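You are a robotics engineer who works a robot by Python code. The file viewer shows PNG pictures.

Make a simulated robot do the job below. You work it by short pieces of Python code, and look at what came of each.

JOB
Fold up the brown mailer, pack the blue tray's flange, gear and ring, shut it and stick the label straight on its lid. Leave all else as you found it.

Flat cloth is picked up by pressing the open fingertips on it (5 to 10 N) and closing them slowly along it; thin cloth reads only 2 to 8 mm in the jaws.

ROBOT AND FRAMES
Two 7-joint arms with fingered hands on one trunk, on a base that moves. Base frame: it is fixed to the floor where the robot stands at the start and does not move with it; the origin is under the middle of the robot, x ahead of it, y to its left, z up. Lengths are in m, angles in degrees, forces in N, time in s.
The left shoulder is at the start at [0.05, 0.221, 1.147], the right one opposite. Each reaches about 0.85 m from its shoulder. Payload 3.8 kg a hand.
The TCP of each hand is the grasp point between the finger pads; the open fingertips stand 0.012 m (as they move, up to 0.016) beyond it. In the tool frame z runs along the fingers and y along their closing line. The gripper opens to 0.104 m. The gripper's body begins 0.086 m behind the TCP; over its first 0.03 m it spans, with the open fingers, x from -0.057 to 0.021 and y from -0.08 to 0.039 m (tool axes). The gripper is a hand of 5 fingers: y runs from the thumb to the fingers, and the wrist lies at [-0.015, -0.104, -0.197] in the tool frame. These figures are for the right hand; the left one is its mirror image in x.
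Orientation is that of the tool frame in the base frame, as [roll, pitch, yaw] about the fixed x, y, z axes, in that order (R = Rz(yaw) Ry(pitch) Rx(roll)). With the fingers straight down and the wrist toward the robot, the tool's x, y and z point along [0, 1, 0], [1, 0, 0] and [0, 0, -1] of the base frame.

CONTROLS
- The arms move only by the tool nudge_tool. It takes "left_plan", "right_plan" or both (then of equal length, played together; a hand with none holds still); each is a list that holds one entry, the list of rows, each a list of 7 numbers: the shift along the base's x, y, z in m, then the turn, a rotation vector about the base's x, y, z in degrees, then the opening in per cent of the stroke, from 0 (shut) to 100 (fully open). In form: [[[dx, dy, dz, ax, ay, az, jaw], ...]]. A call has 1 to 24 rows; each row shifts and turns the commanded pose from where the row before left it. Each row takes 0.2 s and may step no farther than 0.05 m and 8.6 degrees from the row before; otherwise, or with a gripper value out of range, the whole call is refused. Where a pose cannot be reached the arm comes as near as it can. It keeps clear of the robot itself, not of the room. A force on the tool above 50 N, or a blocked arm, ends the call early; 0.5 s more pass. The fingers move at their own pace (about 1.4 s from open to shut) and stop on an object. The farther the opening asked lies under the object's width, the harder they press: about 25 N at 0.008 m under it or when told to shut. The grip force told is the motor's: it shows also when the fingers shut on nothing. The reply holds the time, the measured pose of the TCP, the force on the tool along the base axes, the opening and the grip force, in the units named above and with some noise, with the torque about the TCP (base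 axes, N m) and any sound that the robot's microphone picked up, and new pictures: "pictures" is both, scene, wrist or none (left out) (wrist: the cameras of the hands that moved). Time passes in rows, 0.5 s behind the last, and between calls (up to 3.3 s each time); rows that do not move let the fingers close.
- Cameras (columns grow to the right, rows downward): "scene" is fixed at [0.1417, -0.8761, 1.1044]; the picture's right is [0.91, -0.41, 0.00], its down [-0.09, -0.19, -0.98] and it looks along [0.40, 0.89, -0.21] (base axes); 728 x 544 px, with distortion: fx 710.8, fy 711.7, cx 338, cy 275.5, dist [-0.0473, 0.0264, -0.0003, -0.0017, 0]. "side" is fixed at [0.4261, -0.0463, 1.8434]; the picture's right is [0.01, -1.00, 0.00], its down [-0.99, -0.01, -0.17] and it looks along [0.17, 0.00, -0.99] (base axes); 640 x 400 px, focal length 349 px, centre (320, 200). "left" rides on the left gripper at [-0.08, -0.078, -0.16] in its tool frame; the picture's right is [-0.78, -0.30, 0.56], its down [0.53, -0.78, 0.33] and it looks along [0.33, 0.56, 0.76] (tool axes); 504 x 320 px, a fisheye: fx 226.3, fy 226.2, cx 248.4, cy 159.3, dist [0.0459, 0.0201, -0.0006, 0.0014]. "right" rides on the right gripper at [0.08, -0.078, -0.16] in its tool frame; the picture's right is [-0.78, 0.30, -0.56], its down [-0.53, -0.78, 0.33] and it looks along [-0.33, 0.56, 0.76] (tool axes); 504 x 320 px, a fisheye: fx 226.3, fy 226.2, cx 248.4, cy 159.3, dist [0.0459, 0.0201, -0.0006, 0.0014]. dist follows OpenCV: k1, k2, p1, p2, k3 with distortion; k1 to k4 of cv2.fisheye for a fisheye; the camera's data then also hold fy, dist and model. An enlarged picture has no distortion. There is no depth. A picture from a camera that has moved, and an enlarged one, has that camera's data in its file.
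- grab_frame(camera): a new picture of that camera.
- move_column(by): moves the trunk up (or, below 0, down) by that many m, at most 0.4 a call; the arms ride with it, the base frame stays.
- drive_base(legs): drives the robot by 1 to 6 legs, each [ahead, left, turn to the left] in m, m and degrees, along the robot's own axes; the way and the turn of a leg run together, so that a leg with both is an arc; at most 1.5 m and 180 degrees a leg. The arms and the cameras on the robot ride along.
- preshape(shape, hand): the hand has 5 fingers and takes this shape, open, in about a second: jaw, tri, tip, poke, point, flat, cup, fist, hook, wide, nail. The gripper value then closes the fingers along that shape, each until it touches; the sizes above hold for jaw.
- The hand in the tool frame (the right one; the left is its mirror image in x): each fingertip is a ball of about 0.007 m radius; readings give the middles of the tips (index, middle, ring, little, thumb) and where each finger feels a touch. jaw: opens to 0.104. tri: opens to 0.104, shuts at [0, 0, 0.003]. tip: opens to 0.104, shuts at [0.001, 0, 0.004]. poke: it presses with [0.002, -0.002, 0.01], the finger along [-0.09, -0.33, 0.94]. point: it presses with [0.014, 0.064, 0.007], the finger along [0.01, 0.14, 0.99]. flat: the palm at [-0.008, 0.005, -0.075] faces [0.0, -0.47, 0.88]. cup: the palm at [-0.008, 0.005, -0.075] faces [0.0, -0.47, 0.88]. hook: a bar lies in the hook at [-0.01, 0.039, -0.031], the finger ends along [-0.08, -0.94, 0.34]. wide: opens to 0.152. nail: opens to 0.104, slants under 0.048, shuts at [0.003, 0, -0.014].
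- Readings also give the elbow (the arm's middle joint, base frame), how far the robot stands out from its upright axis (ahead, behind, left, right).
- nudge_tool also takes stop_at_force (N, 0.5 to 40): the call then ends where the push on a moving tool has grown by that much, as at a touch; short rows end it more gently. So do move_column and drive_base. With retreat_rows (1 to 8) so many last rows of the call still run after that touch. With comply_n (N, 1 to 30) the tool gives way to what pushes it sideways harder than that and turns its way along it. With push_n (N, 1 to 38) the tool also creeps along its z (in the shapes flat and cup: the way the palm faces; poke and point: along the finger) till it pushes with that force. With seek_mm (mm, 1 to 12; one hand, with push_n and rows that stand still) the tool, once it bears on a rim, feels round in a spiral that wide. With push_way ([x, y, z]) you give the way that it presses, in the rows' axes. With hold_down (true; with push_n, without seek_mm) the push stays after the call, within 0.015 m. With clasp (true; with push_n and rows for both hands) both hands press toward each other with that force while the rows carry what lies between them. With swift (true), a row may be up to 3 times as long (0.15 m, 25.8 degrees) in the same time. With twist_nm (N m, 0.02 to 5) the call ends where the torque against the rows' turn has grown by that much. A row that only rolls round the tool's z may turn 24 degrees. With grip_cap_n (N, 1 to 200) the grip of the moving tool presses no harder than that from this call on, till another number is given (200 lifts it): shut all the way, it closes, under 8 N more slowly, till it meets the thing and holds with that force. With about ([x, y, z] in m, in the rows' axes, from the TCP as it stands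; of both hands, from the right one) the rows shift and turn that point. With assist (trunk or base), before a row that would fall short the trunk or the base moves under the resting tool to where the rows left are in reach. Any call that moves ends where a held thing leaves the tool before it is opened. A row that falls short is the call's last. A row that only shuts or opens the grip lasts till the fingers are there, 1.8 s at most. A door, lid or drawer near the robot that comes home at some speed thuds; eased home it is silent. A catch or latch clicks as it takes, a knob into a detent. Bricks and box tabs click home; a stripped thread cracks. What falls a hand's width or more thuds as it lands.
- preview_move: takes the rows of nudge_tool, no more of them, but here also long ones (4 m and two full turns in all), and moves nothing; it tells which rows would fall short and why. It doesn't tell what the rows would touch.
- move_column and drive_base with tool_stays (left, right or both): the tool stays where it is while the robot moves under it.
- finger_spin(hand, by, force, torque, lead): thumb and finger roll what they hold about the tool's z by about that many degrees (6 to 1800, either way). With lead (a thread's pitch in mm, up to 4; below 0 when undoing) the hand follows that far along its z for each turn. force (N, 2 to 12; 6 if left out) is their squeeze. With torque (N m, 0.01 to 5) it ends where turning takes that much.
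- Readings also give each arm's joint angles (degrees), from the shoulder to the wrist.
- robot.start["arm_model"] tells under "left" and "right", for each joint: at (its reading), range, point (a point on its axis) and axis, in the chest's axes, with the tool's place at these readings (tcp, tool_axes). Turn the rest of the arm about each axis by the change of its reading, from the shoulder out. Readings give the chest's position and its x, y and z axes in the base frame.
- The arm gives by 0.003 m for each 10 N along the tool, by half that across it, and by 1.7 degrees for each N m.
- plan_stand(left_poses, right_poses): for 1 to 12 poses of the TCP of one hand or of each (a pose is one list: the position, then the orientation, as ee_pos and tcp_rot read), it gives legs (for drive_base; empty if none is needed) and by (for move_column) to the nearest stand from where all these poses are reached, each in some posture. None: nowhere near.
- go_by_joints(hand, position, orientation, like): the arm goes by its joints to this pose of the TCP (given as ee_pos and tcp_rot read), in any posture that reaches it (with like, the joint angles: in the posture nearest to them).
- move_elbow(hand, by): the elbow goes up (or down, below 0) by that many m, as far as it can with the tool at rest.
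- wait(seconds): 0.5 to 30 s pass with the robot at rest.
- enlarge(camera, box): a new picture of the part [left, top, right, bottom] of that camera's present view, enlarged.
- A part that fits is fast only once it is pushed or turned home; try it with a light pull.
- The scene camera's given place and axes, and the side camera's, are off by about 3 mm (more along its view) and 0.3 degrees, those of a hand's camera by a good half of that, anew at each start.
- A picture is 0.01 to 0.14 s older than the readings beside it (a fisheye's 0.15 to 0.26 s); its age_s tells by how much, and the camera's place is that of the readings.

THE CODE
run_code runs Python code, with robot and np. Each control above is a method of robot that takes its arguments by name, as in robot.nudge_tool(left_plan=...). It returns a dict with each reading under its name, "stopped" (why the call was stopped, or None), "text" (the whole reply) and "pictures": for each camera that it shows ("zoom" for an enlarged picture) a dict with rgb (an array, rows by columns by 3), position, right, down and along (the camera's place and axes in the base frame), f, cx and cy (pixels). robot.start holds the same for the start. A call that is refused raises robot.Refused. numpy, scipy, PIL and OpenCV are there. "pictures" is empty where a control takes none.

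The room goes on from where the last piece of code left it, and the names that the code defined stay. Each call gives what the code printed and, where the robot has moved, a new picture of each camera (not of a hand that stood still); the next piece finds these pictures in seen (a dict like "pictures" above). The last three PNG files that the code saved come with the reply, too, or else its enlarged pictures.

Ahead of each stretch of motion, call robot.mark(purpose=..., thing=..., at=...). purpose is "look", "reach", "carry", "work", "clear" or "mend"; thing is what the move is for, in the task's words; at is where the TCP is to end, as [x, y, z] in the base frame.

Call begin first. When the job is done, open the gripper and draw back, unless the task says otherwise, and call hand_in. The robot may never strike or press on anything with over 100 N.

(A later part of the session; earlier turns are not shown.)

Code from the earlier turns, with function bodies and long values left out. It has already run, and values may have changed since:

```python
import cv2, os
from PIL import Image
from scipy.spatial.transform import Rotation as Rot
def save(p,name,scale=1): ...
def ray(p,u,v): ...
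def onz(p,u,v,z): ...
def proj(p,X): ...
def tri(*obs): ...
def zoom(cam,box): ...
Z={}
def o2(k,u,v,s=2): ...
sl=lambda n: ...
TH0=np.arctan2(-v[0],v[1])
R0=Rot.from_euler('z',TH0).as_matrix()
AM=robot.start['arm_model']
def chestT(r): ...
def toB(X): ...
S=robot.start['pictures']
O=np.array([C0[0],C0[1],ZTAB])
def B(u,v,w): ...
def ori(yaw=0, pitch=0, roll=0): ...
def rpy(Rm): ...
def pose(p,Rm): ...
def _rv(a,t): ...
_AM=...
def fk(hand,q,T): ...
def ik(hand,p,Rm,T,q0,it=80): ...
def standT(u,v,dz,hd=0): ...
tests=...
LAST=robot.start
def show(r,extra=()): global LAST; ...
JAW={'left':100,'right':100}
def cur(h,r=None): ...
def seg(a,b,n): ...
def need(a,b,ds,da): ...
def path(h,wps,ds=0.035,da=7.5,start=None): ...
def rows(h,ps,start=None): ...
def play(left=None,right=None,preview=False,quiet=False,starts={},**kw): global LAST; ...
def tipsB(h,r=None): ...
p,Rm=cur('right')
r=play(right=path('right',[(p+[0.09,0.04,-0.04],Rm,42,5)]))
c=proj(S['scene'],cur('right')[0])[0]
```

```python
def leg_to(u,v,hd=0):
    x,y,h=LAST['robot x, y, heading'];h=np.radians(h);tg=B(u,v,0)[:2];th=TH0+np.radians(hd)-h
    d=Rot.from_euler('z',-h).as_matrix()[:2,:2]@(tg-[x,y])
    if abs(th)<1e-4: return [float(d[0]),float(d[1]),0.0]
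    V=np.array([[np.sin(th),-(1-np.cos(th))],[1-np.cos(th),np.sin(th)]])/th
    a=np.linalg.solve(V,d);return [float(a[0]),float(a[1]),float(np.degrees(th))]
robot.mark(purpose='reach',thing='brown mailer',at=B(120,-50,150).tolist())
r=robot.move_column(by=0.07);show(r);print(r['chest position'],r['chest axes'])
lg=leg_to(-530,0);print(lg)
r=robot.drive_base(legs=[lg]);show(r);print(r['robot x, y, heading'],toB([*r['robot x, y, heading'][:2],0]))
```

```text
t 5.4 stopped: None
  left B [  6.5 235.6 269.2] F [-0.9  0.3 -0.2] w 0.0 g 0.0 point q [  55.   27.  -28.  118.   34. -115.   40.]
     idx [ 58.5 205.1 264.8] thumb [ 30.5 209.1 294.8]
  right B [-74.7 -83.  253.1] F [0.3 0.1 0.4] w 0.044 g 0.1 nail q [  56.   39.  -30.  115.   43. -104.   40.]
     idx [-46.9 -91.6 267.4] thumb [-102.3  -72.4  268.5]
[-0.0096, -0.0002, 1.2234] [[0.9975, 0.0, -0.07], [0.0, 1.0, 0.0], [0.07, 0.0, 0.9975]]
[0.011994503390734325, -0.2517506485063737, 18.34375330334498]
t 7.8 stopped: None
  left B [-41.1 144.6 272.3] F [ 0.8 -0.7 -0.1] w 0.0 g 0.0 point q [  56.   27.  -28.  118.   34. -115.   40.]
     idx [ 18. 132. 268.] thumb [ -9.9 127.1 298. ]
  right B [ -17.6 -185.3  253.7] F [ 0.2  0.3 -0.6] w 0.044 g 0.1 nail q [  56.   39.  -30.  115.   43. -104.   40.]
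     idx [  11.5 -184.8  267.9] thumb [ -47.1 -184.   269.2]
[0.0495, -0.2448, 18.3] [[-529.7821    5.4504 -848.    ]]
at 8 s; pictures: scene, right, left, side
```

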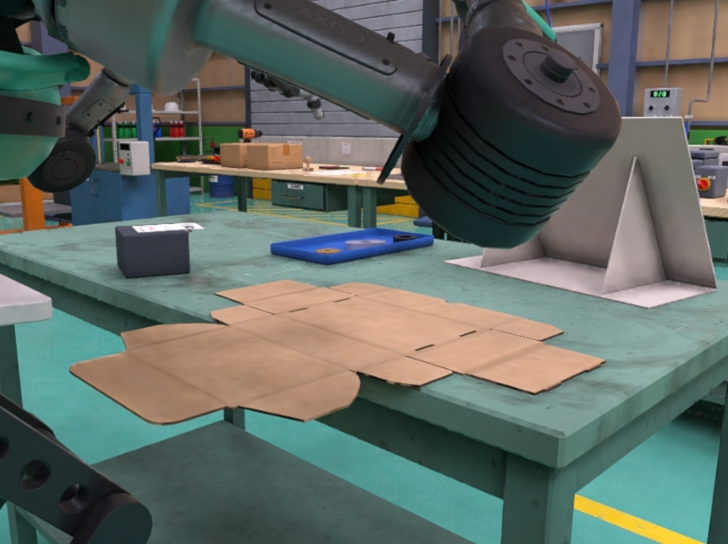

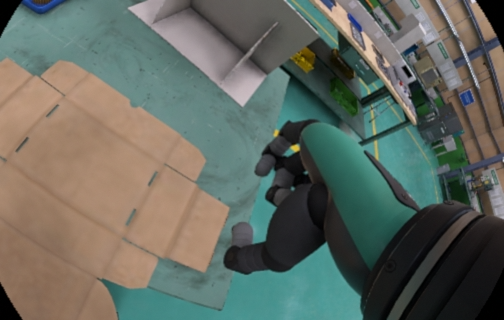

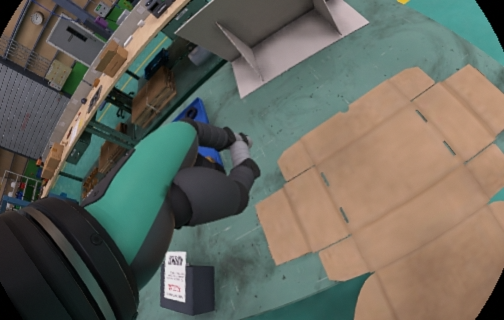

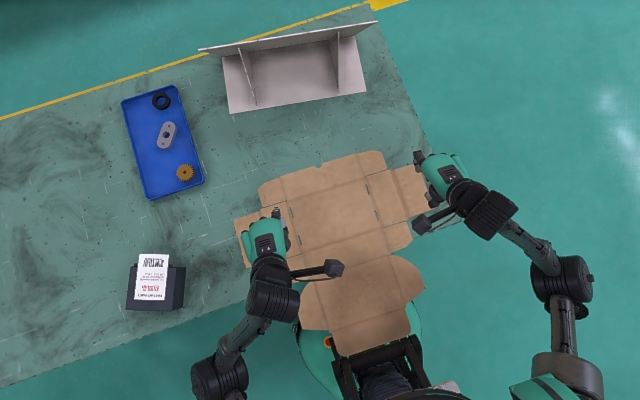

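```python
from scipy.optimize import least_squares
# ---- box model (mm, box frame; hinges on the mid-plane w=1.5)
def mir(poly,su,sv): return [(su*a,sv*b) for a,b in poly]
PAN={'floor':(None,None,None,[(77.5,121.5),(77.5,-121.5),(-77.5,-121.5),(-77.5,121.5)]),
 'F':('floor',(77.5,0),(0,-1),[(77.5,118.2),(153.4,118.2),(153.4,-118.2),(77.5,-118.2)]),
 'K':('floor',(-77.5,0),(0,1),[(-77.5,118.2),(-154.5,118.2),(-154.5,-118.2),(-77.5,-118.2)]),
 'lid':('K',(-154.5,0),(0,1),[(-154.5,110.5),(-304,110.5),(-304,-110.5),(-154.5,-110.5)]),
 'tuck':('lid',(-304,0),(0,1),[(-304,105),(-357,105),(-369,100),(-374.7,87),(-374.7,-87),(-369,-100),(-357,-105),(-304,-105)])}
ear=[(79.7,118.3),(151.5,118.3),(148.3,165.2),(135.6,190),(84,190),(79.8,186)]
for s,n in ((1,'L'),(-1,'R')):
    PAN['eF'+n]=('F',(0,s*118.3),(s,0),mir(ear,1,s));PAN['eK'+n]=('K',(0,s*118.3),(s,0),mir(ear,-1,s))
    PAN['o'+n]=('floor',(0,s*121.5),(s,0),mir([(78,121.5),(78,198.7),(-78,198.7),(-78,121.5)],1,s))
    PAN['s'+n]=('o'+n,(0,s*198.7),(s,0),mir([(74,198.7),(74,205.2),(-74,205.2),(-74,198.7)],1,s))
    PAN['i'+n]=('s'+n,(0,s*205.2),(s,0),mir([(74,205.2),(70.8,280),(55,280),(53.5,283),(27.5,283),(26,280),(-26,280),(-27.5,283),(-53.5,283),(-55,280),(-70.8,280),(-74,205.2)],1,s))
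    PAN['f'+n]=('lid',(0,s*110.5),(s,0),mir([(-157,110.5),(-158,120),(-163.9,132.2),(-185.6,156.2),(-220,177.8),(-273,178),(-297.4,110.5)],1,s))
ANG={k:0. for k in PAN}
BOX=np.zeros(3)   # du,dv (mm), dyaw (deg) of the box against the first box frame
def boxT(box=None):
    box=BOX if box is None else box
    T=np.eye(4);T[:3,:3]=_rv([0,0,1],np.radians(box[2]));T[:2,3]=box[:2];return T
def panT(n,ang,box=None):
    par,hp,ax,_=PAN[n]
    if par is None: return boxT(box)
    Rm=_rv([ax[0],ax[1],0],np.radians(ang[n]));h=np.array([hp[0],hp[1],1.5]);T=np.eye(4);T[:3,:3]=Rm;T[:3,3]=h-Rm@h
    return panT(par,ang,box)@T
def panP(n,pts,ang=None,box=None,w=1.5):
    T=panT(n,ang or ANG,box);pts=np.atleast_2d(np.array(pts,float))
    if pts.shape[1]==2: pts=np.c_[pts,np.full(len(pts),w)]
    return pts@T[:3,:3].T+T[:3,3]
def Bw(P): return O+np.atleast_2d(P)@R0.T/1000
def overlay(p,name,ang=None,box=None,scale=2,extra=None,only=None):
    im=cv2.resize(p['rgb'],None,fx=scale,fy=scale,interpolation=cv2.INTER_CUBIC).copy()
    for n in (only or PAN):
        Q=panP(n,PAN[n][3],ang,box,w=3);Q=np.vstack([np.linspace(Q[i],Q[(i+1)%len(Q)],8) for i in range(len(Q))])
        Xw=Bw(Q)
        if ((Xw-p['position'])@p['along']).min()<0.01 and p.get('model')!='fisheye': continue
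        uv=(proj(p,Xw)+0.5)*scale-0.5
        cv2.polylines(im,[np.clip(uv*16,-1e6,1e6).astype(np.int32)],True,(255,255,0),1,cv2.LINE_AA,4)
    if extra is not None:
        for uv in (proj(p,Bw(extra))+0.5)*scale-0.5: cv2.circle(im,(int(uv[0]),int(uv[1])),3,(255,0,0),-1)
    Image.fromarray(im).save(name)
def zoomat(cam,Pb,half,pic=None):
    p=pic or robot.grab_frame(camera=cam)['pictures'][cam]
    c=proj(p,Bw(Pb))[0];H,Wd=p['rgb'].shape[:2];hy=half*H/Wd if cam in('side','scene') else half
    return zoom(cam,[int(max(0,c[0]-half)),int(max(0,c[1]-hy)),int(min(Wd,c[0]+half)),int(min(H,c[1]+hy))])
Z['a']=zoomat('right',[40,-120,0],75);overlay(Z['a'],'a.png')
Z['b']=zoomat('left',[30,60,0],85);overlay(Z['b'],'b.png')
Z['c']=zoomat('scene',panP('floor',[(0,520)])[0]+[0,0,60],60);save(Z['c'],'c.png',1.4)
```

```text
at 8 s; pictures: a.png, b.png, c.png
```

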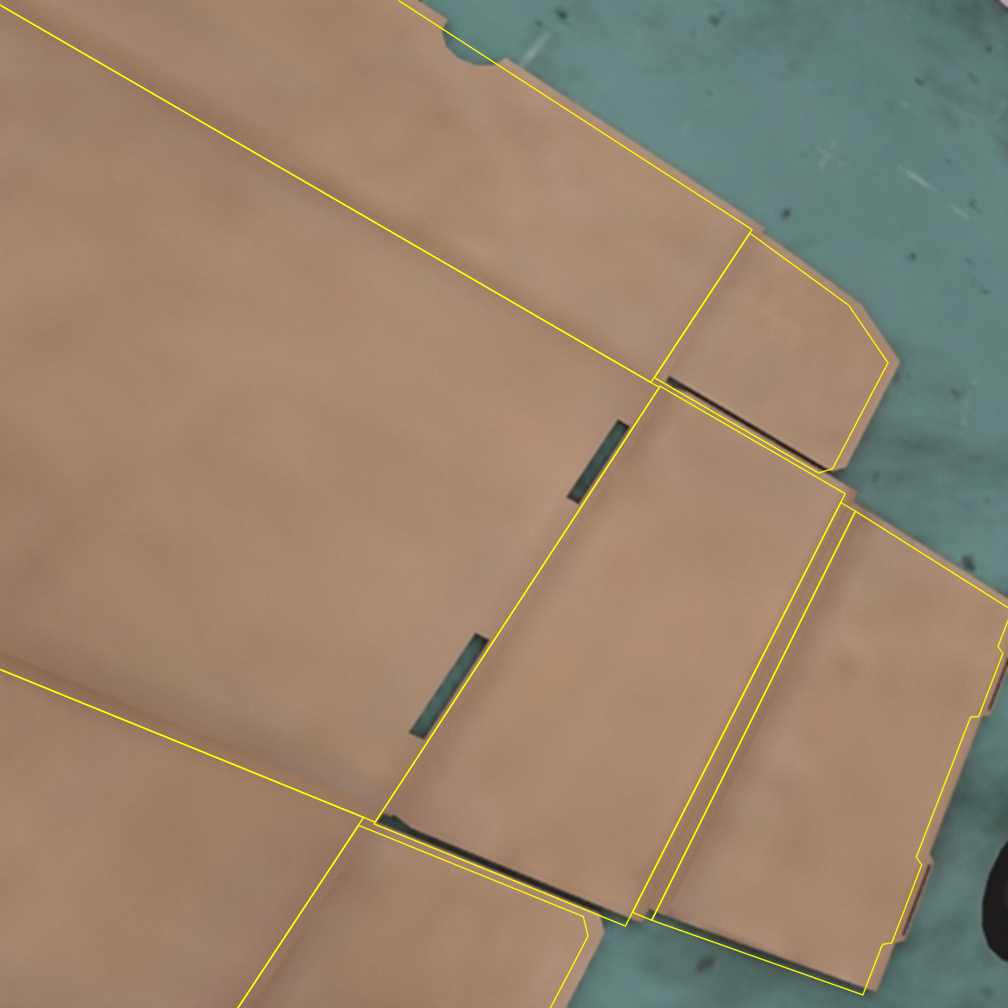

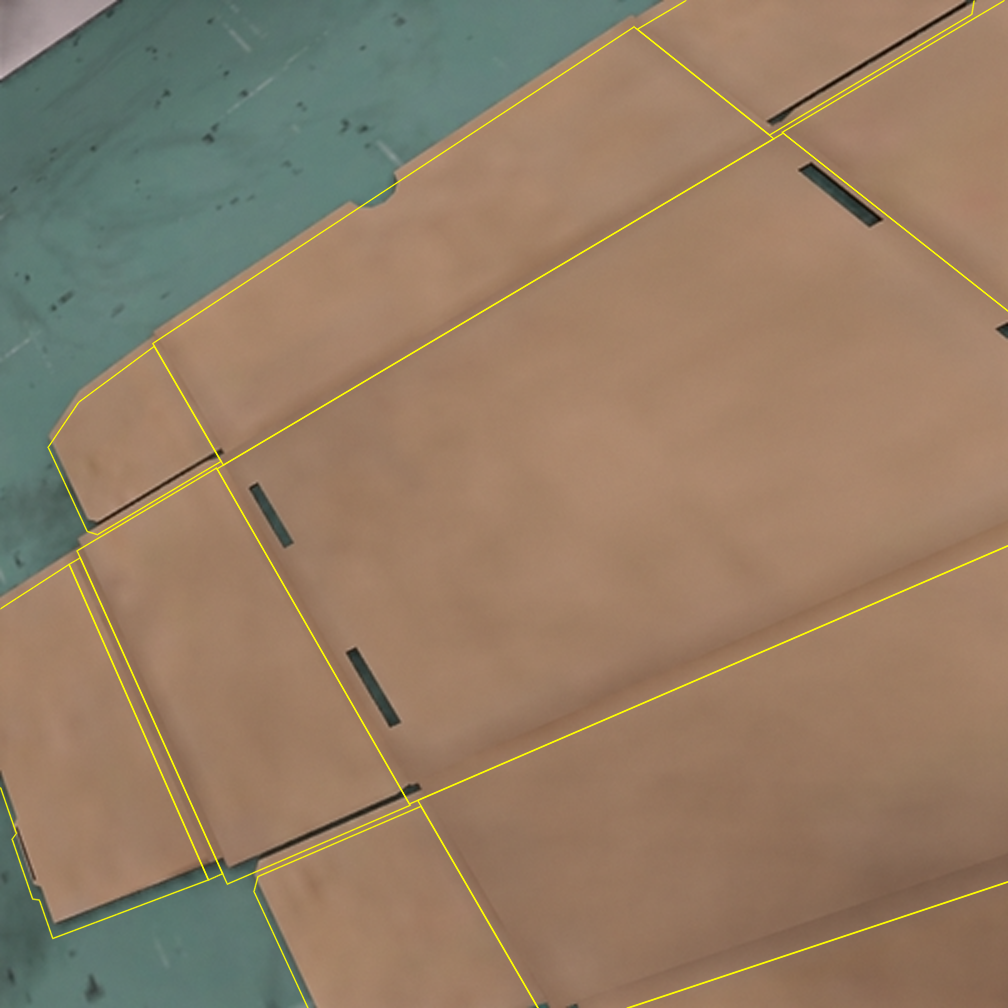

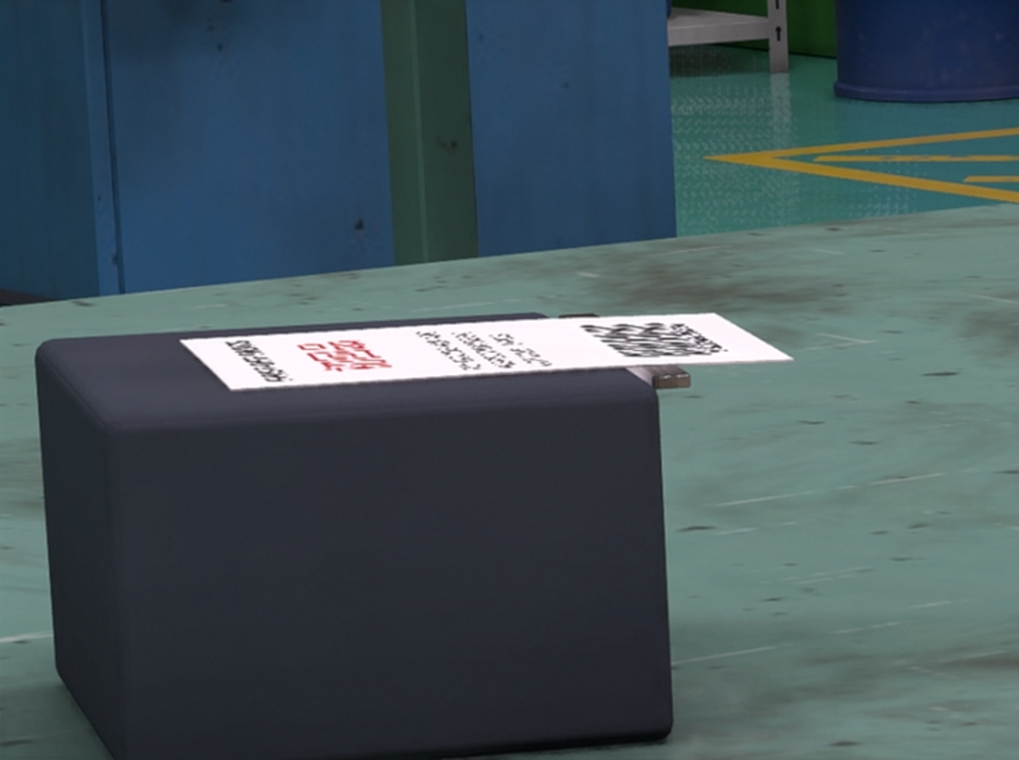

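```python
ca=[((56.4,-114.4),(623,424)),((24.8,-114.4),(573,499)),((-24.8,-114.4),(482,637)),((-56.4,-114.4),(416,736)),((135.6,-190),(899,362)),((148.3,-165.2),(860,303)),((153.4,-118.2),(763,227)),((78,-198.7),(857,493)),((-70.8,-280),(877,990)),((153.4,-11),(508,59)),((153.4,11),(446,19))]
cb=[((56.4,114.4),(254,486)),((24.8,114.4),(289,546)),((-24.8,114.4),(352,650)),((-56.4,114.4),(395,724)),((56.4,-114.4),(805,166)),((24.8,-114.4),(877,223)),((135.6,190),(50,437)),((153.4,118.2),(153,332)),((153.4,-118.2),(635,15)),((-70.8,280),(55,921)),((78,198.7),(79,538))]
def resid(x,sets):
    out=[]
    for k,cs in sets:
        Q=panP('floor',[c[0] for c in cs],box=x[:3],w=3+x[3])
        out.append((proj(Z[k],Bw(Q))-((np.array([c[1] for c in cs])+0.5)/2-0.5)).ravel())
    return np.concatenate(out)
for sets in ([('a',ca)],[('b',cb)],[('a',ca),('b',cb)]):
    s=least_squares(resid,np.zeros(4),args=(sets,));print(s.x,np.abs(s.fun).max())
```

```text
[ 2.7933 -3.6554 -0.0797  1.5783] 1.4571355249970566
[ 5.1418 -3.3655 -0.0286 -0.4815] 0.728143312752195
[ 4.0455 -3.2949 -0.2185  0.2518] 2.1932071668180697
at 8 s; pictures: none, as the robot has not moved
```

```python
dO=R0@np.array([4.0,-3.3,0])/1000
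O=O+dO
def toB(X): return (np.atleast_2d(X)-O)@R0*1000
CORR={'side':(dO,np.eye(3)),'scene':(np.zeros(3),np.eye(3))}
def fix(p,cam):
    if cam not in CORR: return p
    d,Rc=CORR[cam];q=dict(p);q['position']=p['position']+d
    for k in('right','down','along'): q[k]=Rc@p[k]
    return q
cs=[((70.8,-280),'s4',1126,463,1.7),((-70.8,-280),'s4',576,711,1.7),((135.6,-190),'s4',796,241,1.7),((56.4,-116.7),'s4',130,240,1.7),((56.4,112),'s3',346,466,1),((-24.8,112),'s3',191,502,1),((-56.4,116.7),'s3',124,515,1),((70.8,280),'s3',120,397,1),((135.6,190),'s3',355,407,1)]
def rs(x):
    CORR['scene']=(x[:3]/1000,Rot.from_rotvec(np.radians(x[3:])).as_matrix())
    return np.r_[np.concatenate([(proj(fix(Z[k],'scene'),Bw([*q,3]))[0]-np.array(o2(k,u,v,s)[1:]))/Z[k]['f']*1000 for q,k,u,v,s in cs]),x[:3]/3*0.6,x[3:]/0.3*0.6]
s=least_squares(rs,np.zeros(6));rs(s.x);print(s.x,s.fun.round(1))
def zoom(cam,box): return fix(robot.enlarge(camera=cam,box=box)['pictures']['zoom'],cam)
def grab(cam): return fix(robot.grab_frame(camera=cam)['pictures'][cam],cam)
def zoomat(cam,Pb,half):
    p=grab(cam);c=proj(p,Bw(Pb))[0];H,Wd=p['rgb'].shape[:2];hy=half*H/Wd if cam in('side','scene') else half
    return zoom(cam,[int(max(0,c[0]-half)),int(max(0,c[1]-hy)),int(min(Wd,c[0]+half)),int(min(H,c[1]+hy))])
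# ---- hand model: capsules in the right hand's tool frame (mm)
def caps(shape,j=100):
    C=[('palm',(2,-50,-118),(10,18,-79),15),('palm',(-15,-55,-120),(-12,18,-81),17),('palm',(-30,-50,-118),(-40,15,-81),14),
       ('flange',(-15,-62,-140),(-15,-104,-197),38),('cam',(87,-89,-175),(87,-89,-175),27),('camarm',(80,-89,-175),(10,-80,-160),10)]
    curl=[('mid',(-9,30,-72),(-9,33,-31),8),('mid',(-9,33,-31),(-9,2,-30),8),('mid',(-9,2,-30),(-9,-4,-47),7.5),('ring',(-26,28,-75),(-26,29,-37),8),('ring',(-26,29,-37),(-25,-1,-40),8),('lit',(-43,24,-80),(-41,24,-46),8),('lit',(-41,24,-46),(-38,-4,-50),8)]
    w=j*1.04/2
    if shape=='point':
        C+=curl+[('idx',(13,29,-70),(14,48,-33),8),('idx',(14,48,-33),(14,61.5,2),7.3),('th',(5,-32,-88),(20,-8,-58),15),('th',(20,-8,-58),(22,12,-30),10),('th',(22,12,-30),(18,32,-26),8)]
    elif shape=='nail' and j<48:
        y=w+6.5
        C+=curl+[('idx',(10,29,-70),(5,y+19,-44),8),('idx',(5,y+19,-44),(3,y+16,-21),7.5),('idx',(3,y+16,-21),(1.5,y,-13.5),7),('th',(0,-32,-88),(0,-y-13,-53),14),('th',(0,-y-13,-53),(1,-y-18,-19),9.5),('th',(1,-y-18,-19),(1.3,-y,-14),8)]
    else:
        y=w+6.5
        C+=[('th',(0,-32,-88),(0,-28-0.3*y,-51),14),('th',(0,-28-0.3*y,-51),(0,-10-0.73*y,-17),9.5),('th',(0,-10-0.73*y,-17),(0,-y,2),7.7)]
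        if shape in('tip','nail'): C+=curl+[('idx',(10,29,-70),(4,26+0.25*y,-35),8),('idx',(4,26+0.25*y,-35),(0,y,2.5),7.3)]
        else:
            for x,z in((6,3),(-11,4),(-28,0),(-43,-15)): C+=[('fin',(x+2,29,-72),(x,30+0.4*y,z-40),8),('fin',(x,30+0.4*y,z-40),(x,y,z),7.3)]
    return C
def handS(h,shape,p,Rm,j=100):
    Sx=[];rad=[];nm=[]
    for n,a,b,rr in caps(shape,j):
        a=np.array(a,float);b=np.array(b,float);k=max(1,int(np.linalg.norm(b-a)/(0.6*rr))+1)
        Sx.append(np.linspace(a,b,k+1));rad+=[rr]*(k+1);nm+=[n]*(k+1)
    Sx=np.vstack(Sx)
    if h=='left': Sx=Sx*[-1,1,1]
    return toB(p+Sx@Rm.T/1000),np.array(rad),np.array(nm)
def polyD(Q,poly):
    poly=np.array(poly,float);A=poly;Bq=np.roll(poly,-1,0);E=Bq-A
    t=np.clip(((Q[:,None]-A)*E).sum(2)/(E*E).sum(1),0,1);d=np.linalg.norm(Q[:,None]-A-t[...,None]*E,axis=2).min(1)
    c=((A[:,1]>Q[:,None,1])!=(Bq[:,1]>Q[:,None,1]))&(Q[:,None,0]<E[:,0]*(Q[:,None,1]-A[:,1])/np.where(E[:,1]==0,1e-9,E[:,1])+A[:,0])
    return np.where(c.sum(1)%2==1,0,d)
def clear(HS,ang=None,box=None,lim=6):
    X,rad,nm=HS;out={}
    for n in PAN:
        T=panT(n,ang or ANG,box);L=(X-T[:3,3])@T[:3,:3]
        d=np.hypot(polyD(L[:,:2],PAN[n][3]),np.maximum(abs(L[:,2]-1.5)-1.5,0))-rad
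        for m in set(nm[d<lim]): out[n+':'+m]=round(float(d[nm==m].min()),1)
    d=np.where((X[:,0]>-150)&(X[:,1]>-345),X[:,2]-rad,99)
    for m in set(nm[d<lim]): out['table:'+m]=round(float(d[nm==m].min()),1)
    return out
def armS(h,p,Rm,q0=None):
    q,e,ea,pts=ik(h,p,Rm,chestT(LAST),LAST[h+'_joint angles'] if q0 is None else q0);_,_,pts,axs=fk(h,q,chestT(LAST))
    P=toB(pts);a6=axs[5]@R0
    X=np.vstack([np.linspace(P[1],P[3],8),P[3:4],np.linspace(P[3],P[5],10),[P[5]+a6*25,P[5]-a6*25]])
    return (X,np.array([42]*8+[70]+[36]*10+[45,45]),np.array(['upper']*8+['elbow']+['fore']*10+['wrist']*2)),q,e
def cat(a,b): return tuple(np.concatenate([x,y]) for x,y in zip(a,b))
def gap(a,b):
    D=np.linalg.norm(a[0][:,None]-b[0],axis=2)-a[1][:,None]-b[1];i,j=np.unravel_index(D.argmin(),D.shape);return round(float(D[i,j])),str(a[2][i]),str(b[2][j])
TIP={'point':np.array([13.7,61.5,2.0]),'nailI':np.array([1.5,28.5,-13.5]),'nailT':np.array([1.3,-29.5,-14.5])}
def at(h,tip,Pb,Rm,j):
    t=np.array(TIP[tip] if isinstance(tip,str) else tip,float)*([-1,1,1] if h=='left' else 1)
    return (Bw(Pb)[0]-Rm@t/1000,Rm,j)
def arcF(th,rr,off,v): return panP('F',[(77.5+rr,v,1.5-off)],{**ANG,'F':th})[0]
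Lh=at('left','point',[-10,70,10],ori(-45,10),0)
HL=cat(handS('left','point',*Lh),armS('left',*Lh[:2])[0]);print(clear(HL),armS('left',*Lh[:2])[1:])
for th,rr,off,pt in [(0,88,-7.5,10),(30,73,8.5,10),(60,71,8.5,5),(90,71,8.5,0),(125,70,8.5,0)]:
    w=at('right','nailI',arcF(th,rr,off,-85),ori(0,pt),42);A,q,e=armS('right',*w[:2]);HR=cat(handS('right','nail',*w),A)
    print(th,clear(HR,{**ANG,'F':th}),gap(HL,HR),q.round(),round(e*1000))
```

```text
[ 2.0454 -4.6212 -0.2786  0.1449  0.0478  0.0585] [-0.  -0.2  0.1  0.2 -0.2 -0.   0.2  0.2  0.5  0.4  1.1 -0.  -0.8 -0.4 -1.3 -0.2  0.4 -0.   0.4 -0.9 -0.1  0.3  0.1  0.1]
{'floor:idx': -0.3, 'table:idx': 2.7} (array([ 35.971 ,  31.419 , -37.1955,  99.6572,  47.4735, -79.0064,  -6.587 ]), np.float64(2.054626482630934e-06))
0 {'table:idx': 2.0} (122, 'palm', 'cam') [ 64.   5. -48.  41.  30. -64.  28.] 0
30 {'F:mid': -0.3, 'F:idx': -0.1} (125, 'palm', 'cam') [ 60.  11. -48.  55.  30. -72.  32.] 0
60 {'F:mid': 0.6, 'F:idx': -0.1} (120, 'flange', 'cam') [ 55.  18. -48.  74.  27. -76.  38.] 0
90 {'F:mid': 4.2, 'F:idx': -0.2} (100, 'cam', 'cam') [ 49.  23. -48.  89.  22. -78.  44.] 0
125 {'F:idx': -0.1} (71, 'cam', 'cam') [ 44.  27. -48.  99.  20. -81.  48.] 0
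at 8 s; pictures: none, as the robot has not moved
```

```python
def both(lw,rw,ds=0.035,da=7.5):
    # one waypoint list each, played in step
    a={h:(*cur(h),JAW[h]) for h in('left','right')};L=[];Rr=[]
    for l,r_ in zip(lw,rw):
        n=max(need(a['left'],l,ds,da),need(a['right'],r_,ds,da),*(w[3] for w in (l,r_) if len(w)>3),1)
        L+=seg(a['left'],l[:3],n);Rr+=seg(a['right'],r_[:3],n);a={'left':l[:3],'right':r_[:3]}
    return dict(left=L,right=Rr)
JAW['left']=0
lw=[at('left','point',[-10,72,40],ori(-45,10),0),at('left','point',[-10,70,14],ori(-45,10),0)+(2,)]
rw=[at('right','nailI',[165,-85,40],ori(0,10),42),at('right','nailI',[165,-85,15],ori(0,10),42)+(2,)]
pl=both(lw,rw);print(len(pl['left']))
res=play(**pl,preview=True)
```

```text
11
PREVIEW every row is in reach
left fingertips at the last pose, as now bent (base frame): [[0.524, -0.021, 0.861], [0.486, 0.023, 0.931], [0.492, 0.038, 0.938], [0.497, 0.049, 0.941], [0.502, -0.015, 0.894]]
right fingertips at the last pose, as now bent (base frame): [[0.742, -0.115, 0.864], [0.72, -0.132, 0.902], [0.723, -0.148, 0.91], [0.727, -0.158, 0.918], [0.688, -0.132, 0.875]]
at 8 s; pictures: scene, side
```

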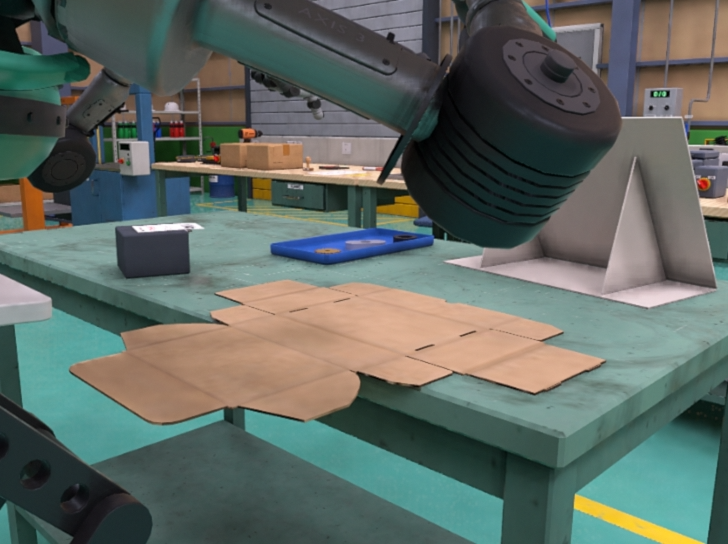

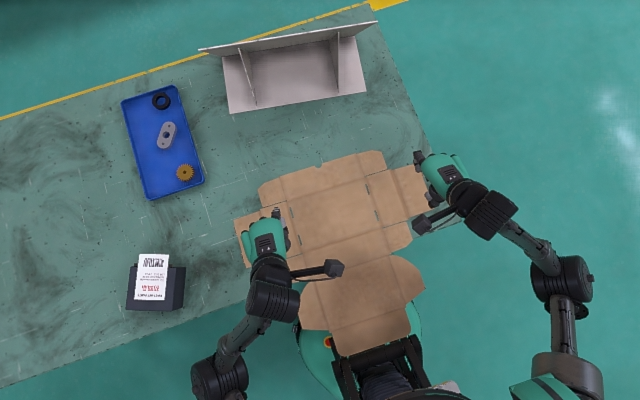

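```python
robot.mark(purpose='reach',thing='brown mailer: floor and front wall',at=rw[-1][0].tolist())
r=play(**pl)
def still(h,n,j=None): return {h+'_plan':[[[0,0,0,0,0,0,JAW[h] if j is None else j]]*n]}
robot.mark(purpose='work',thing='brown mailer: hold the floor down',at=at('left','point',[-10,70,10],ori(-45,10),0)[0].tolist())
r=robot.nudge_tool(**still('left',6),push_n=8,push_way=[0,0,-1],hold_down=True);show(r);print(r['left_fingertips'][0])
Z['a']=zoomat('scene',[155,-85,10],25);save(Z['a'],'a.png')
Z['b']=zoomat('right',[155,-85,5],30);overlay(Z['b'],'b.png',scale=1.5)
```

```text
t 10.5 stopped: None
  left B [-42.2 123.8  25.4] F [ 0.2  1.3 -1.1] w 0.0 g 0.2 point q [ 40.  35. -42. 100.  51. -76.  -4.]
     idx [-10.9  74.   11.2] thumb [-30.1  86.6  45.5]
  right B [134.2 -83.8   4.9] F [ 0.1  0.2 -0.2] w 0.044 g 0.1 nail q [ 63.   5. -47.  42.  29. -66.  28.]
     idx [165.3 -83.3  13.8] thumb [107.9 -82.3  25.3]
  * left joints allow a turn about the tool's z of [120.0, -90.0]
  * right joints allow a turn about the tool's z of [30.0, -30.0]
t 12.2 stopped: None
  left B [-41.8 124.2  18.6] F [-0.5  0.8  4.4] w 0.0959 g 0.0 point q [ 39.  35. -42.  99.  51. -75.  -5.]
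     idx [-5.1 68.  11.4] thumb [-29.8  87.2  39.2]
  right B [133.1 -83.9   4.4] F [-0.2 -0.3  0.2] w 0.044 g 0.1 nail q [ 63.   6. -47.  43.  29. -66.  28.]
     idx [164.2 -83.4  13.3] thumb [106.8 -82.5  24.8]
  * left_mean force [-0.88, 0.52, 4.0]
  * left_still pressing with 8
  * left_touch [[-0.0132, 0.0711, 0.0026], None, None, None, None]
  * right_mean force [0.13, -0.19, 0.03]
  * left joints allow a turn about the tool's z of [120.0, -90.0]
[-0.0135, 0.066, -0.0032]
at 12 s; pictures: scene, right, left, side, a.png, b.png
```

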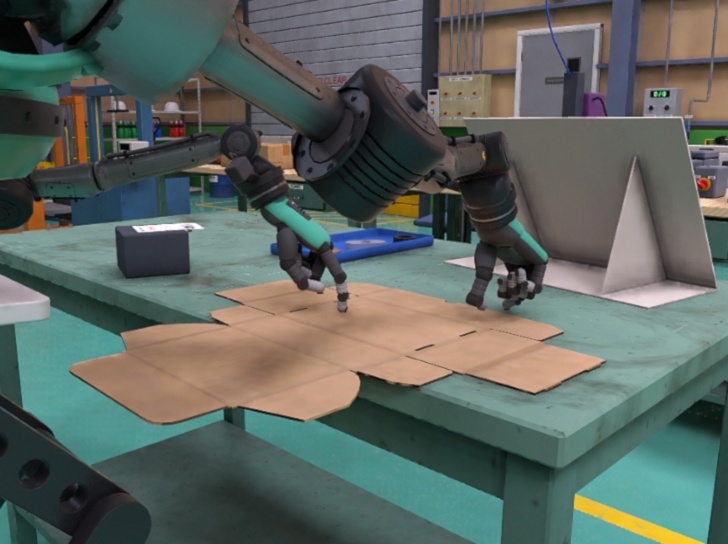

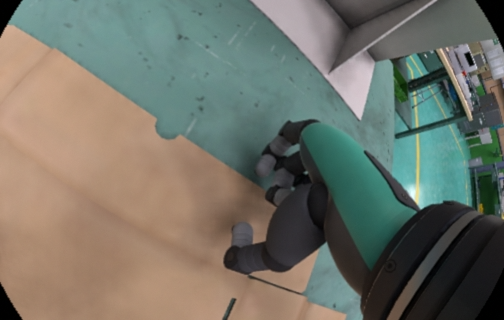

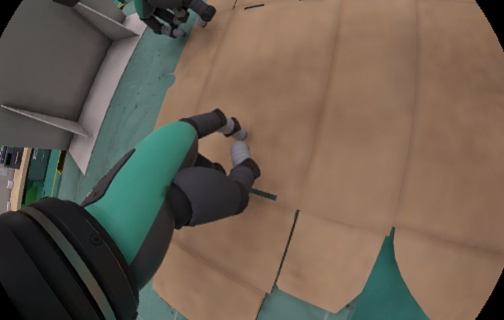

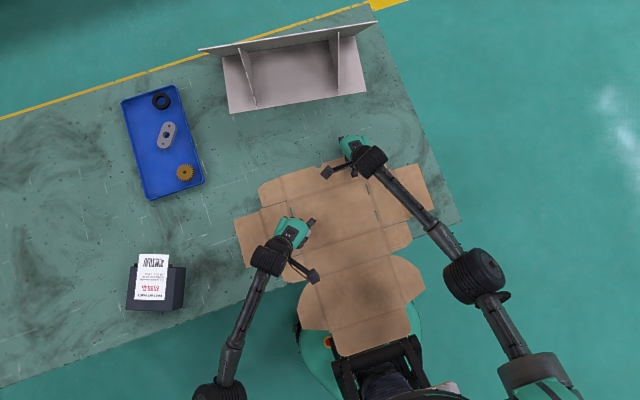

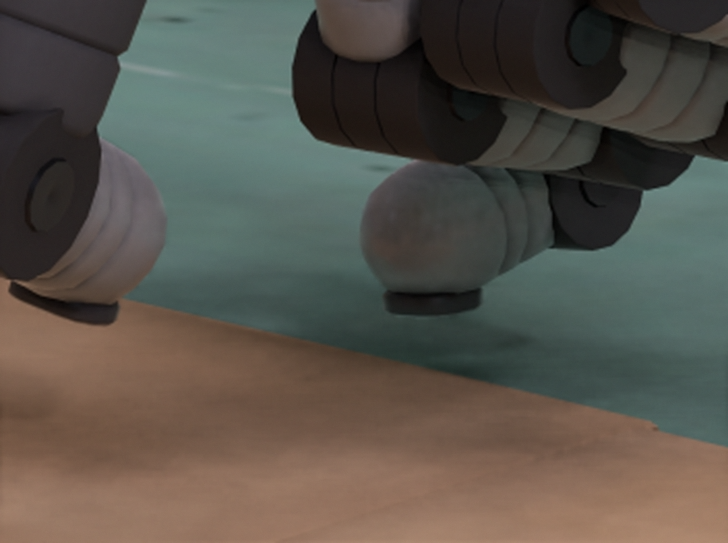

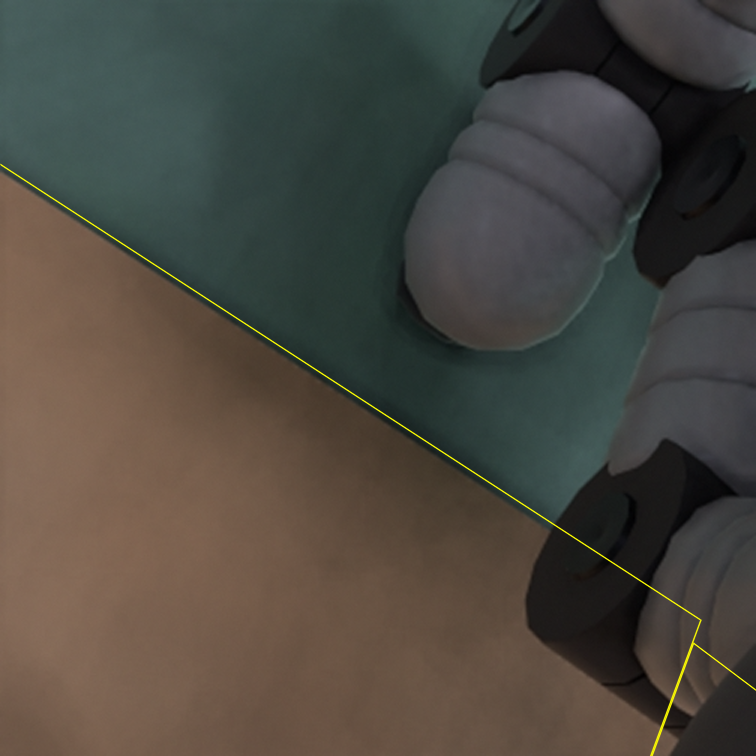

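```python
def vrow(d,j,rv=(0,0,0)): return [*map(float,R0@np.array(d,float)/1000),*map(float,R0@np.array(rv,float)),j]
robot.mark(purpose='work',thing='brown mailer: get under the front wall',at=at('right','nailI',[154,-84,11],ori(0,10),42)[0].tolist())
r=robot.nudge_tool(right_plan=[[vrow([0,0,0],42)]*4+[vrow([-2,0,0],42)]*5+[vrow([0,0,0],42)]*2],push_n=2.5,push_way=[0,0,-1]);show(r);print(r['right_fingertips'][0])
Z['a']=zoomat('scene',[155,-85,10],25);save(Z['a'],'a.png')
Z['b']=zoomat('right',[155,-85,5],30);overlay(Z['b'],'b.png',scale=1.5)
```

```text
t 14.7 stopped: None
  left B [-40.8 122.5  19.8] F [ 0.2 -0.8  8.9] w 0.0 g 0.1 point q [ 38.  35. -42. 100.  51. -74.  -5.]
     idx [-6.4 69.  10. ] thumb [-28.9  85.7  40.8]
  right B [124.8 -83.7   0.6] F [2.4 0.9 2.8] w 0.0449 g 0.1 nail q [ 61.   7. -47.  47.  28. -67.  29.]
     idx [156.  -81.9   9. ] thumb [ 98.3 -82.3  20.8]
  * left_mean force [1.14, -0.85, 8.65]
  * left_still pressing with 8
  * left_touch [[-0.0136, 0.0682, 0.0048], None, None, None, None]
  * right_mean force [2.5, 1.62, 3.73]
  * right_touch [[0.002, 0.0273, -0.0084], None, None, None, None]
  * right joints allow a turn about the tool's z of [30.0, -40.0]
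[0.0018, 0.0294, -0.0136]
at 15 s; pictures: scene, right, left, side, a.png, b.png
```

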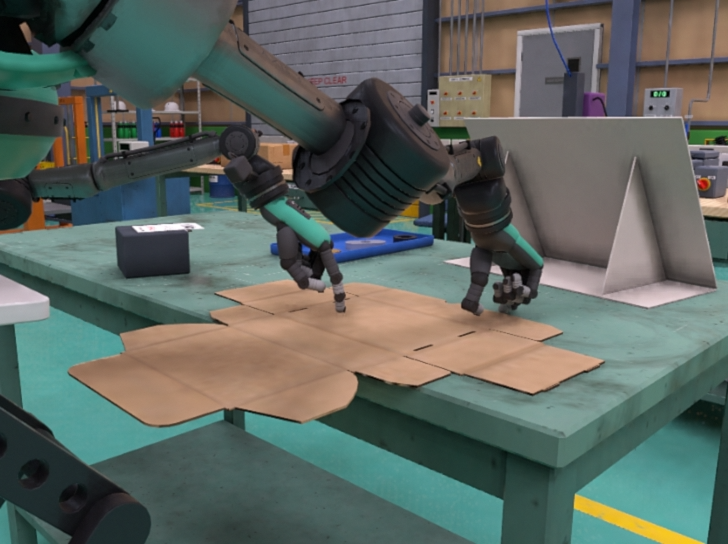

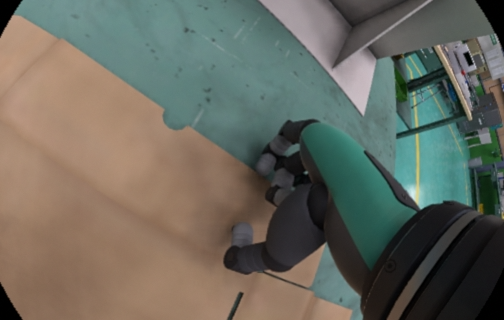

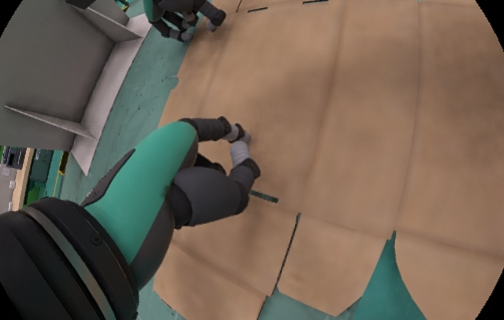

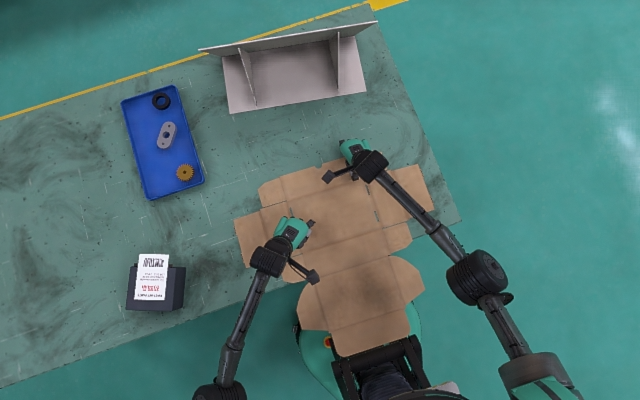

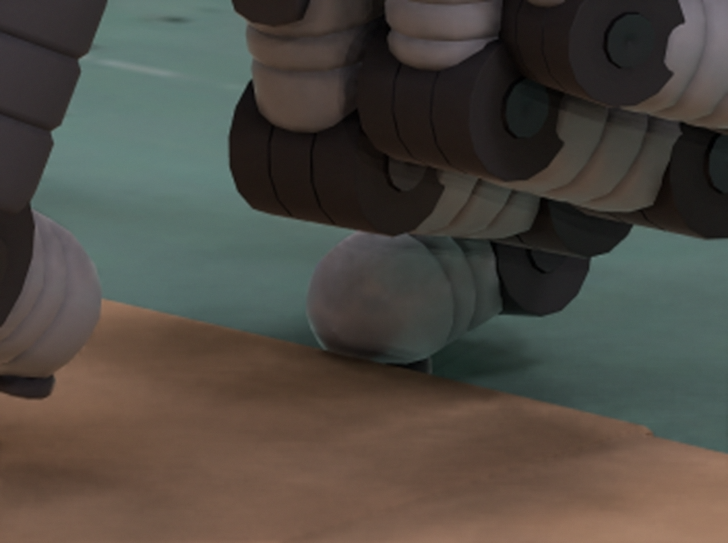

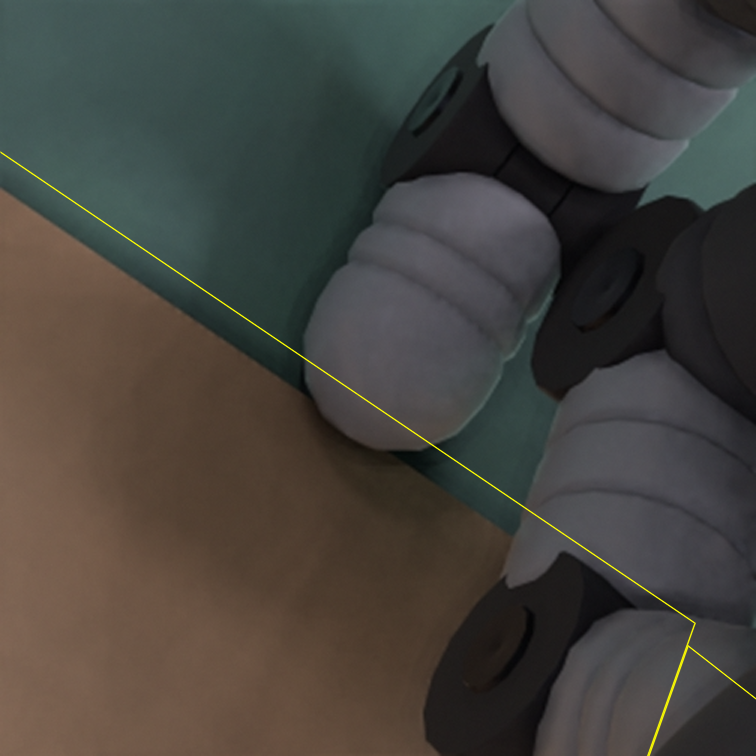

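```python
Z['a']=zoomat('left',[152,-82,5],22);save(Z['a'],'a.png',1.6)
Z['b']=zoomat('scene',[135,-160,3],45);overlay(Z['b'],'b.png',scale=1.6)
Z['c']=zoomat('side',[0,0,3],115);overlay(Z['c'],'c.png',scale=2)
```

```text
at 15 s; pictures: a.png, b.png, c.png
```

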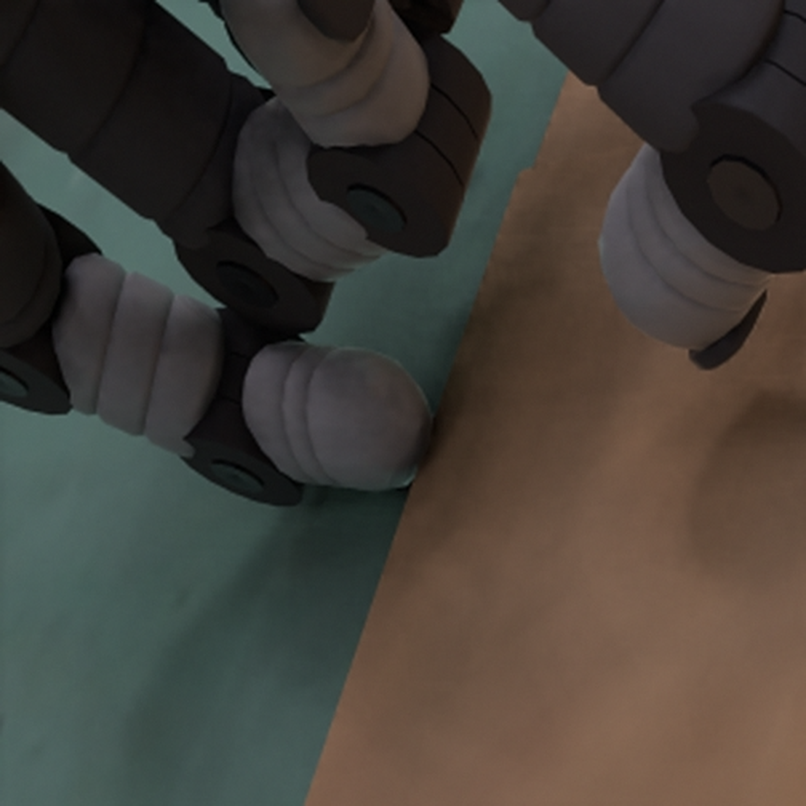

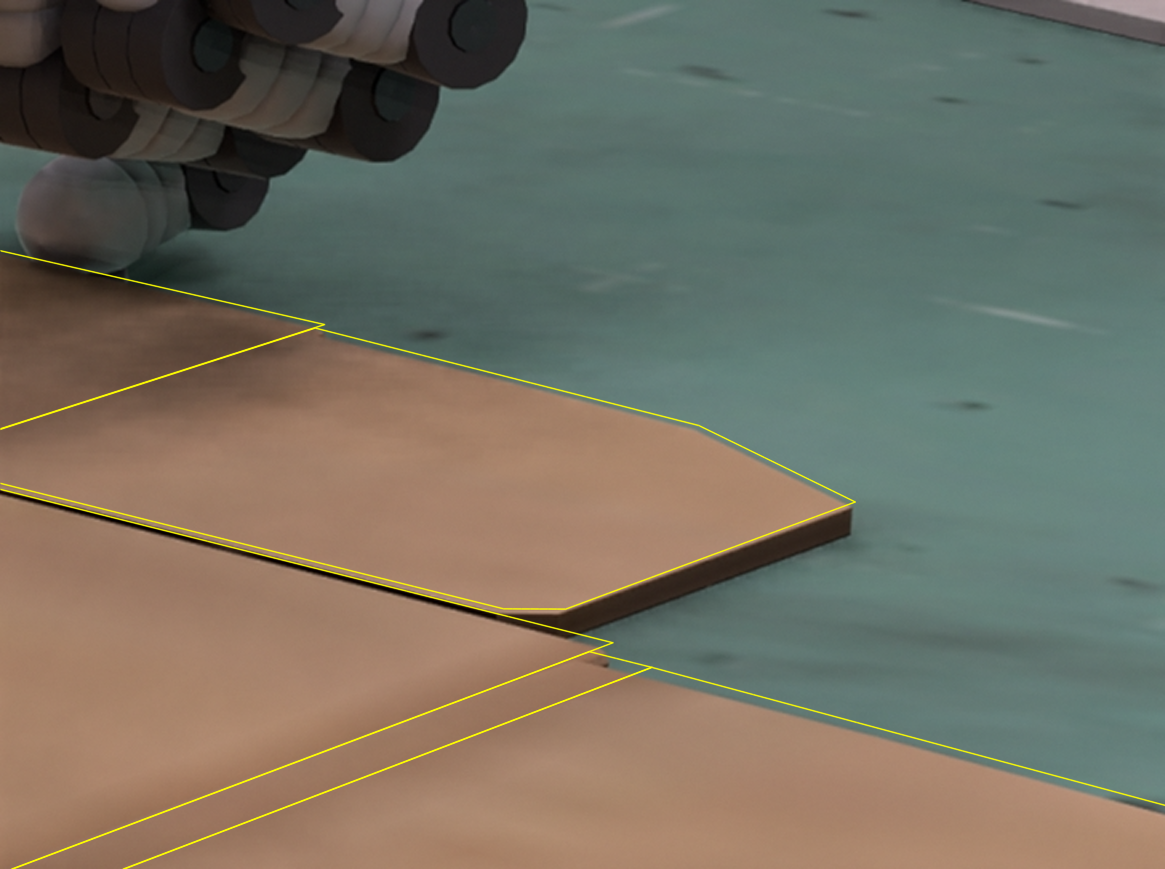

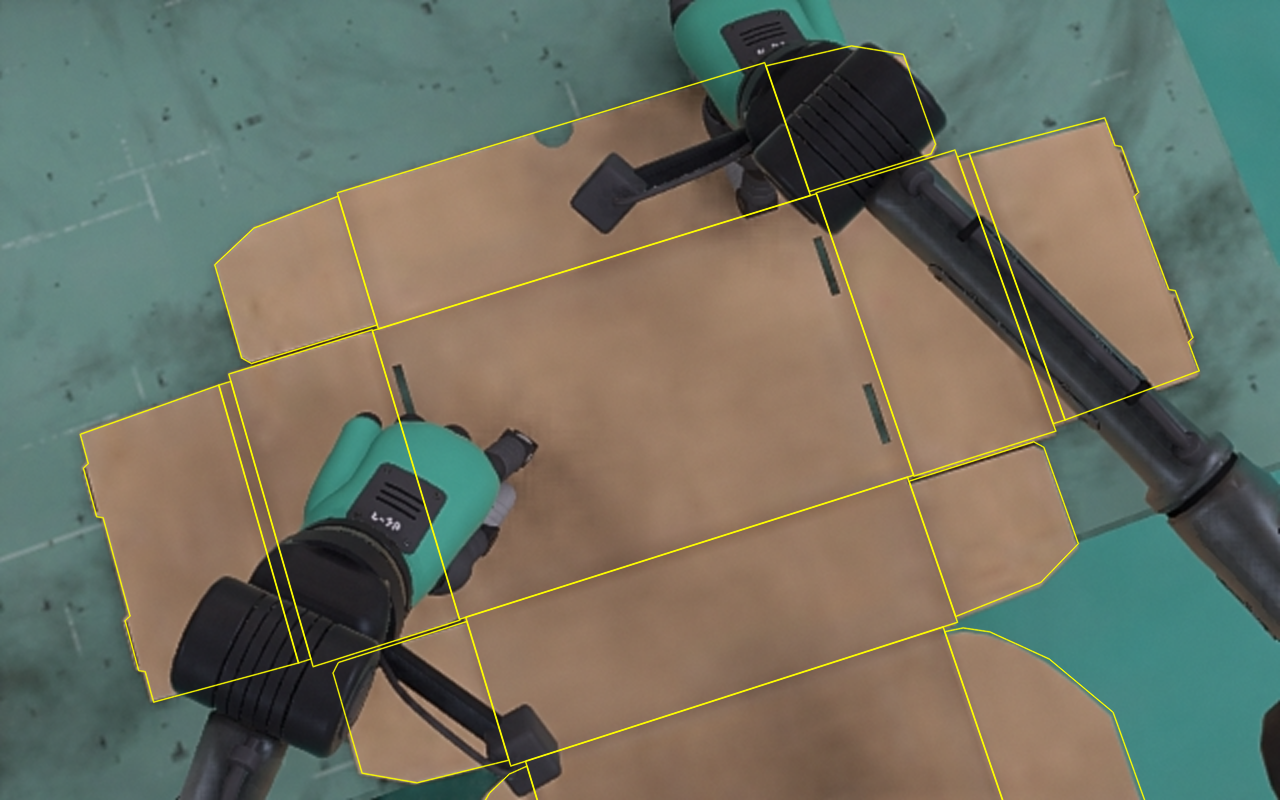

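```python
robot.mark(purpose='work',thing='brown mailer: lift the front wall',at=at('right','nailI',[151,-83,19],ori(0,10),42)[0].tolist())
r=robot.nudge_tool(right_plan=[[vrow([-1,0,0.7],42),vrow([-1,0,1.3],42),vrow([-0.7,0,2],42),vrow([-0.7,0,3],42),vrow([-0.6,0,3],42)]]);show(r);print(r['right_fingertips'][0])
Z['b']=zoomat('scene',[135,-130,10],45);overlay(Z['b'],'b.png',scale=1.6)
Z['a']=zoomat('left',[152,-82,10],22);save(Z['a'],'a.png',1.3)
```

```text
t 16.3 stopped: None
  left B [-41.2 122.6  20.3] F [-2.7 -0.3  7.1] w 0.096 g 0.2 point q [ 38.  35. -42. 100.  51. -74.  -5.]
     idx [-9.  70.5 11.1] thumb [-29.5  85.7  41.2]
  right B [118.6 -82.4   8.1] F [ 0.1 -0.6  0.2] w 0.0436 g 0.1 nail q [ 60.   8. -47.  51.  28. -69.  30.]
     idx [149.6 -81.7  16.3] thumb [ 92.2 -81.   28.5]
  * left_still pressing with 8
  * left_touch [[-0.0119, 0.0673, 0.0067], None, None, None, None]
  * right joints allow a turn about the tool's z of [40.0, -40.0]
[0.0008, 0.0291, -0.0135]
at 16 s; pictures: scene, right, left, side, b.png, a.png
```

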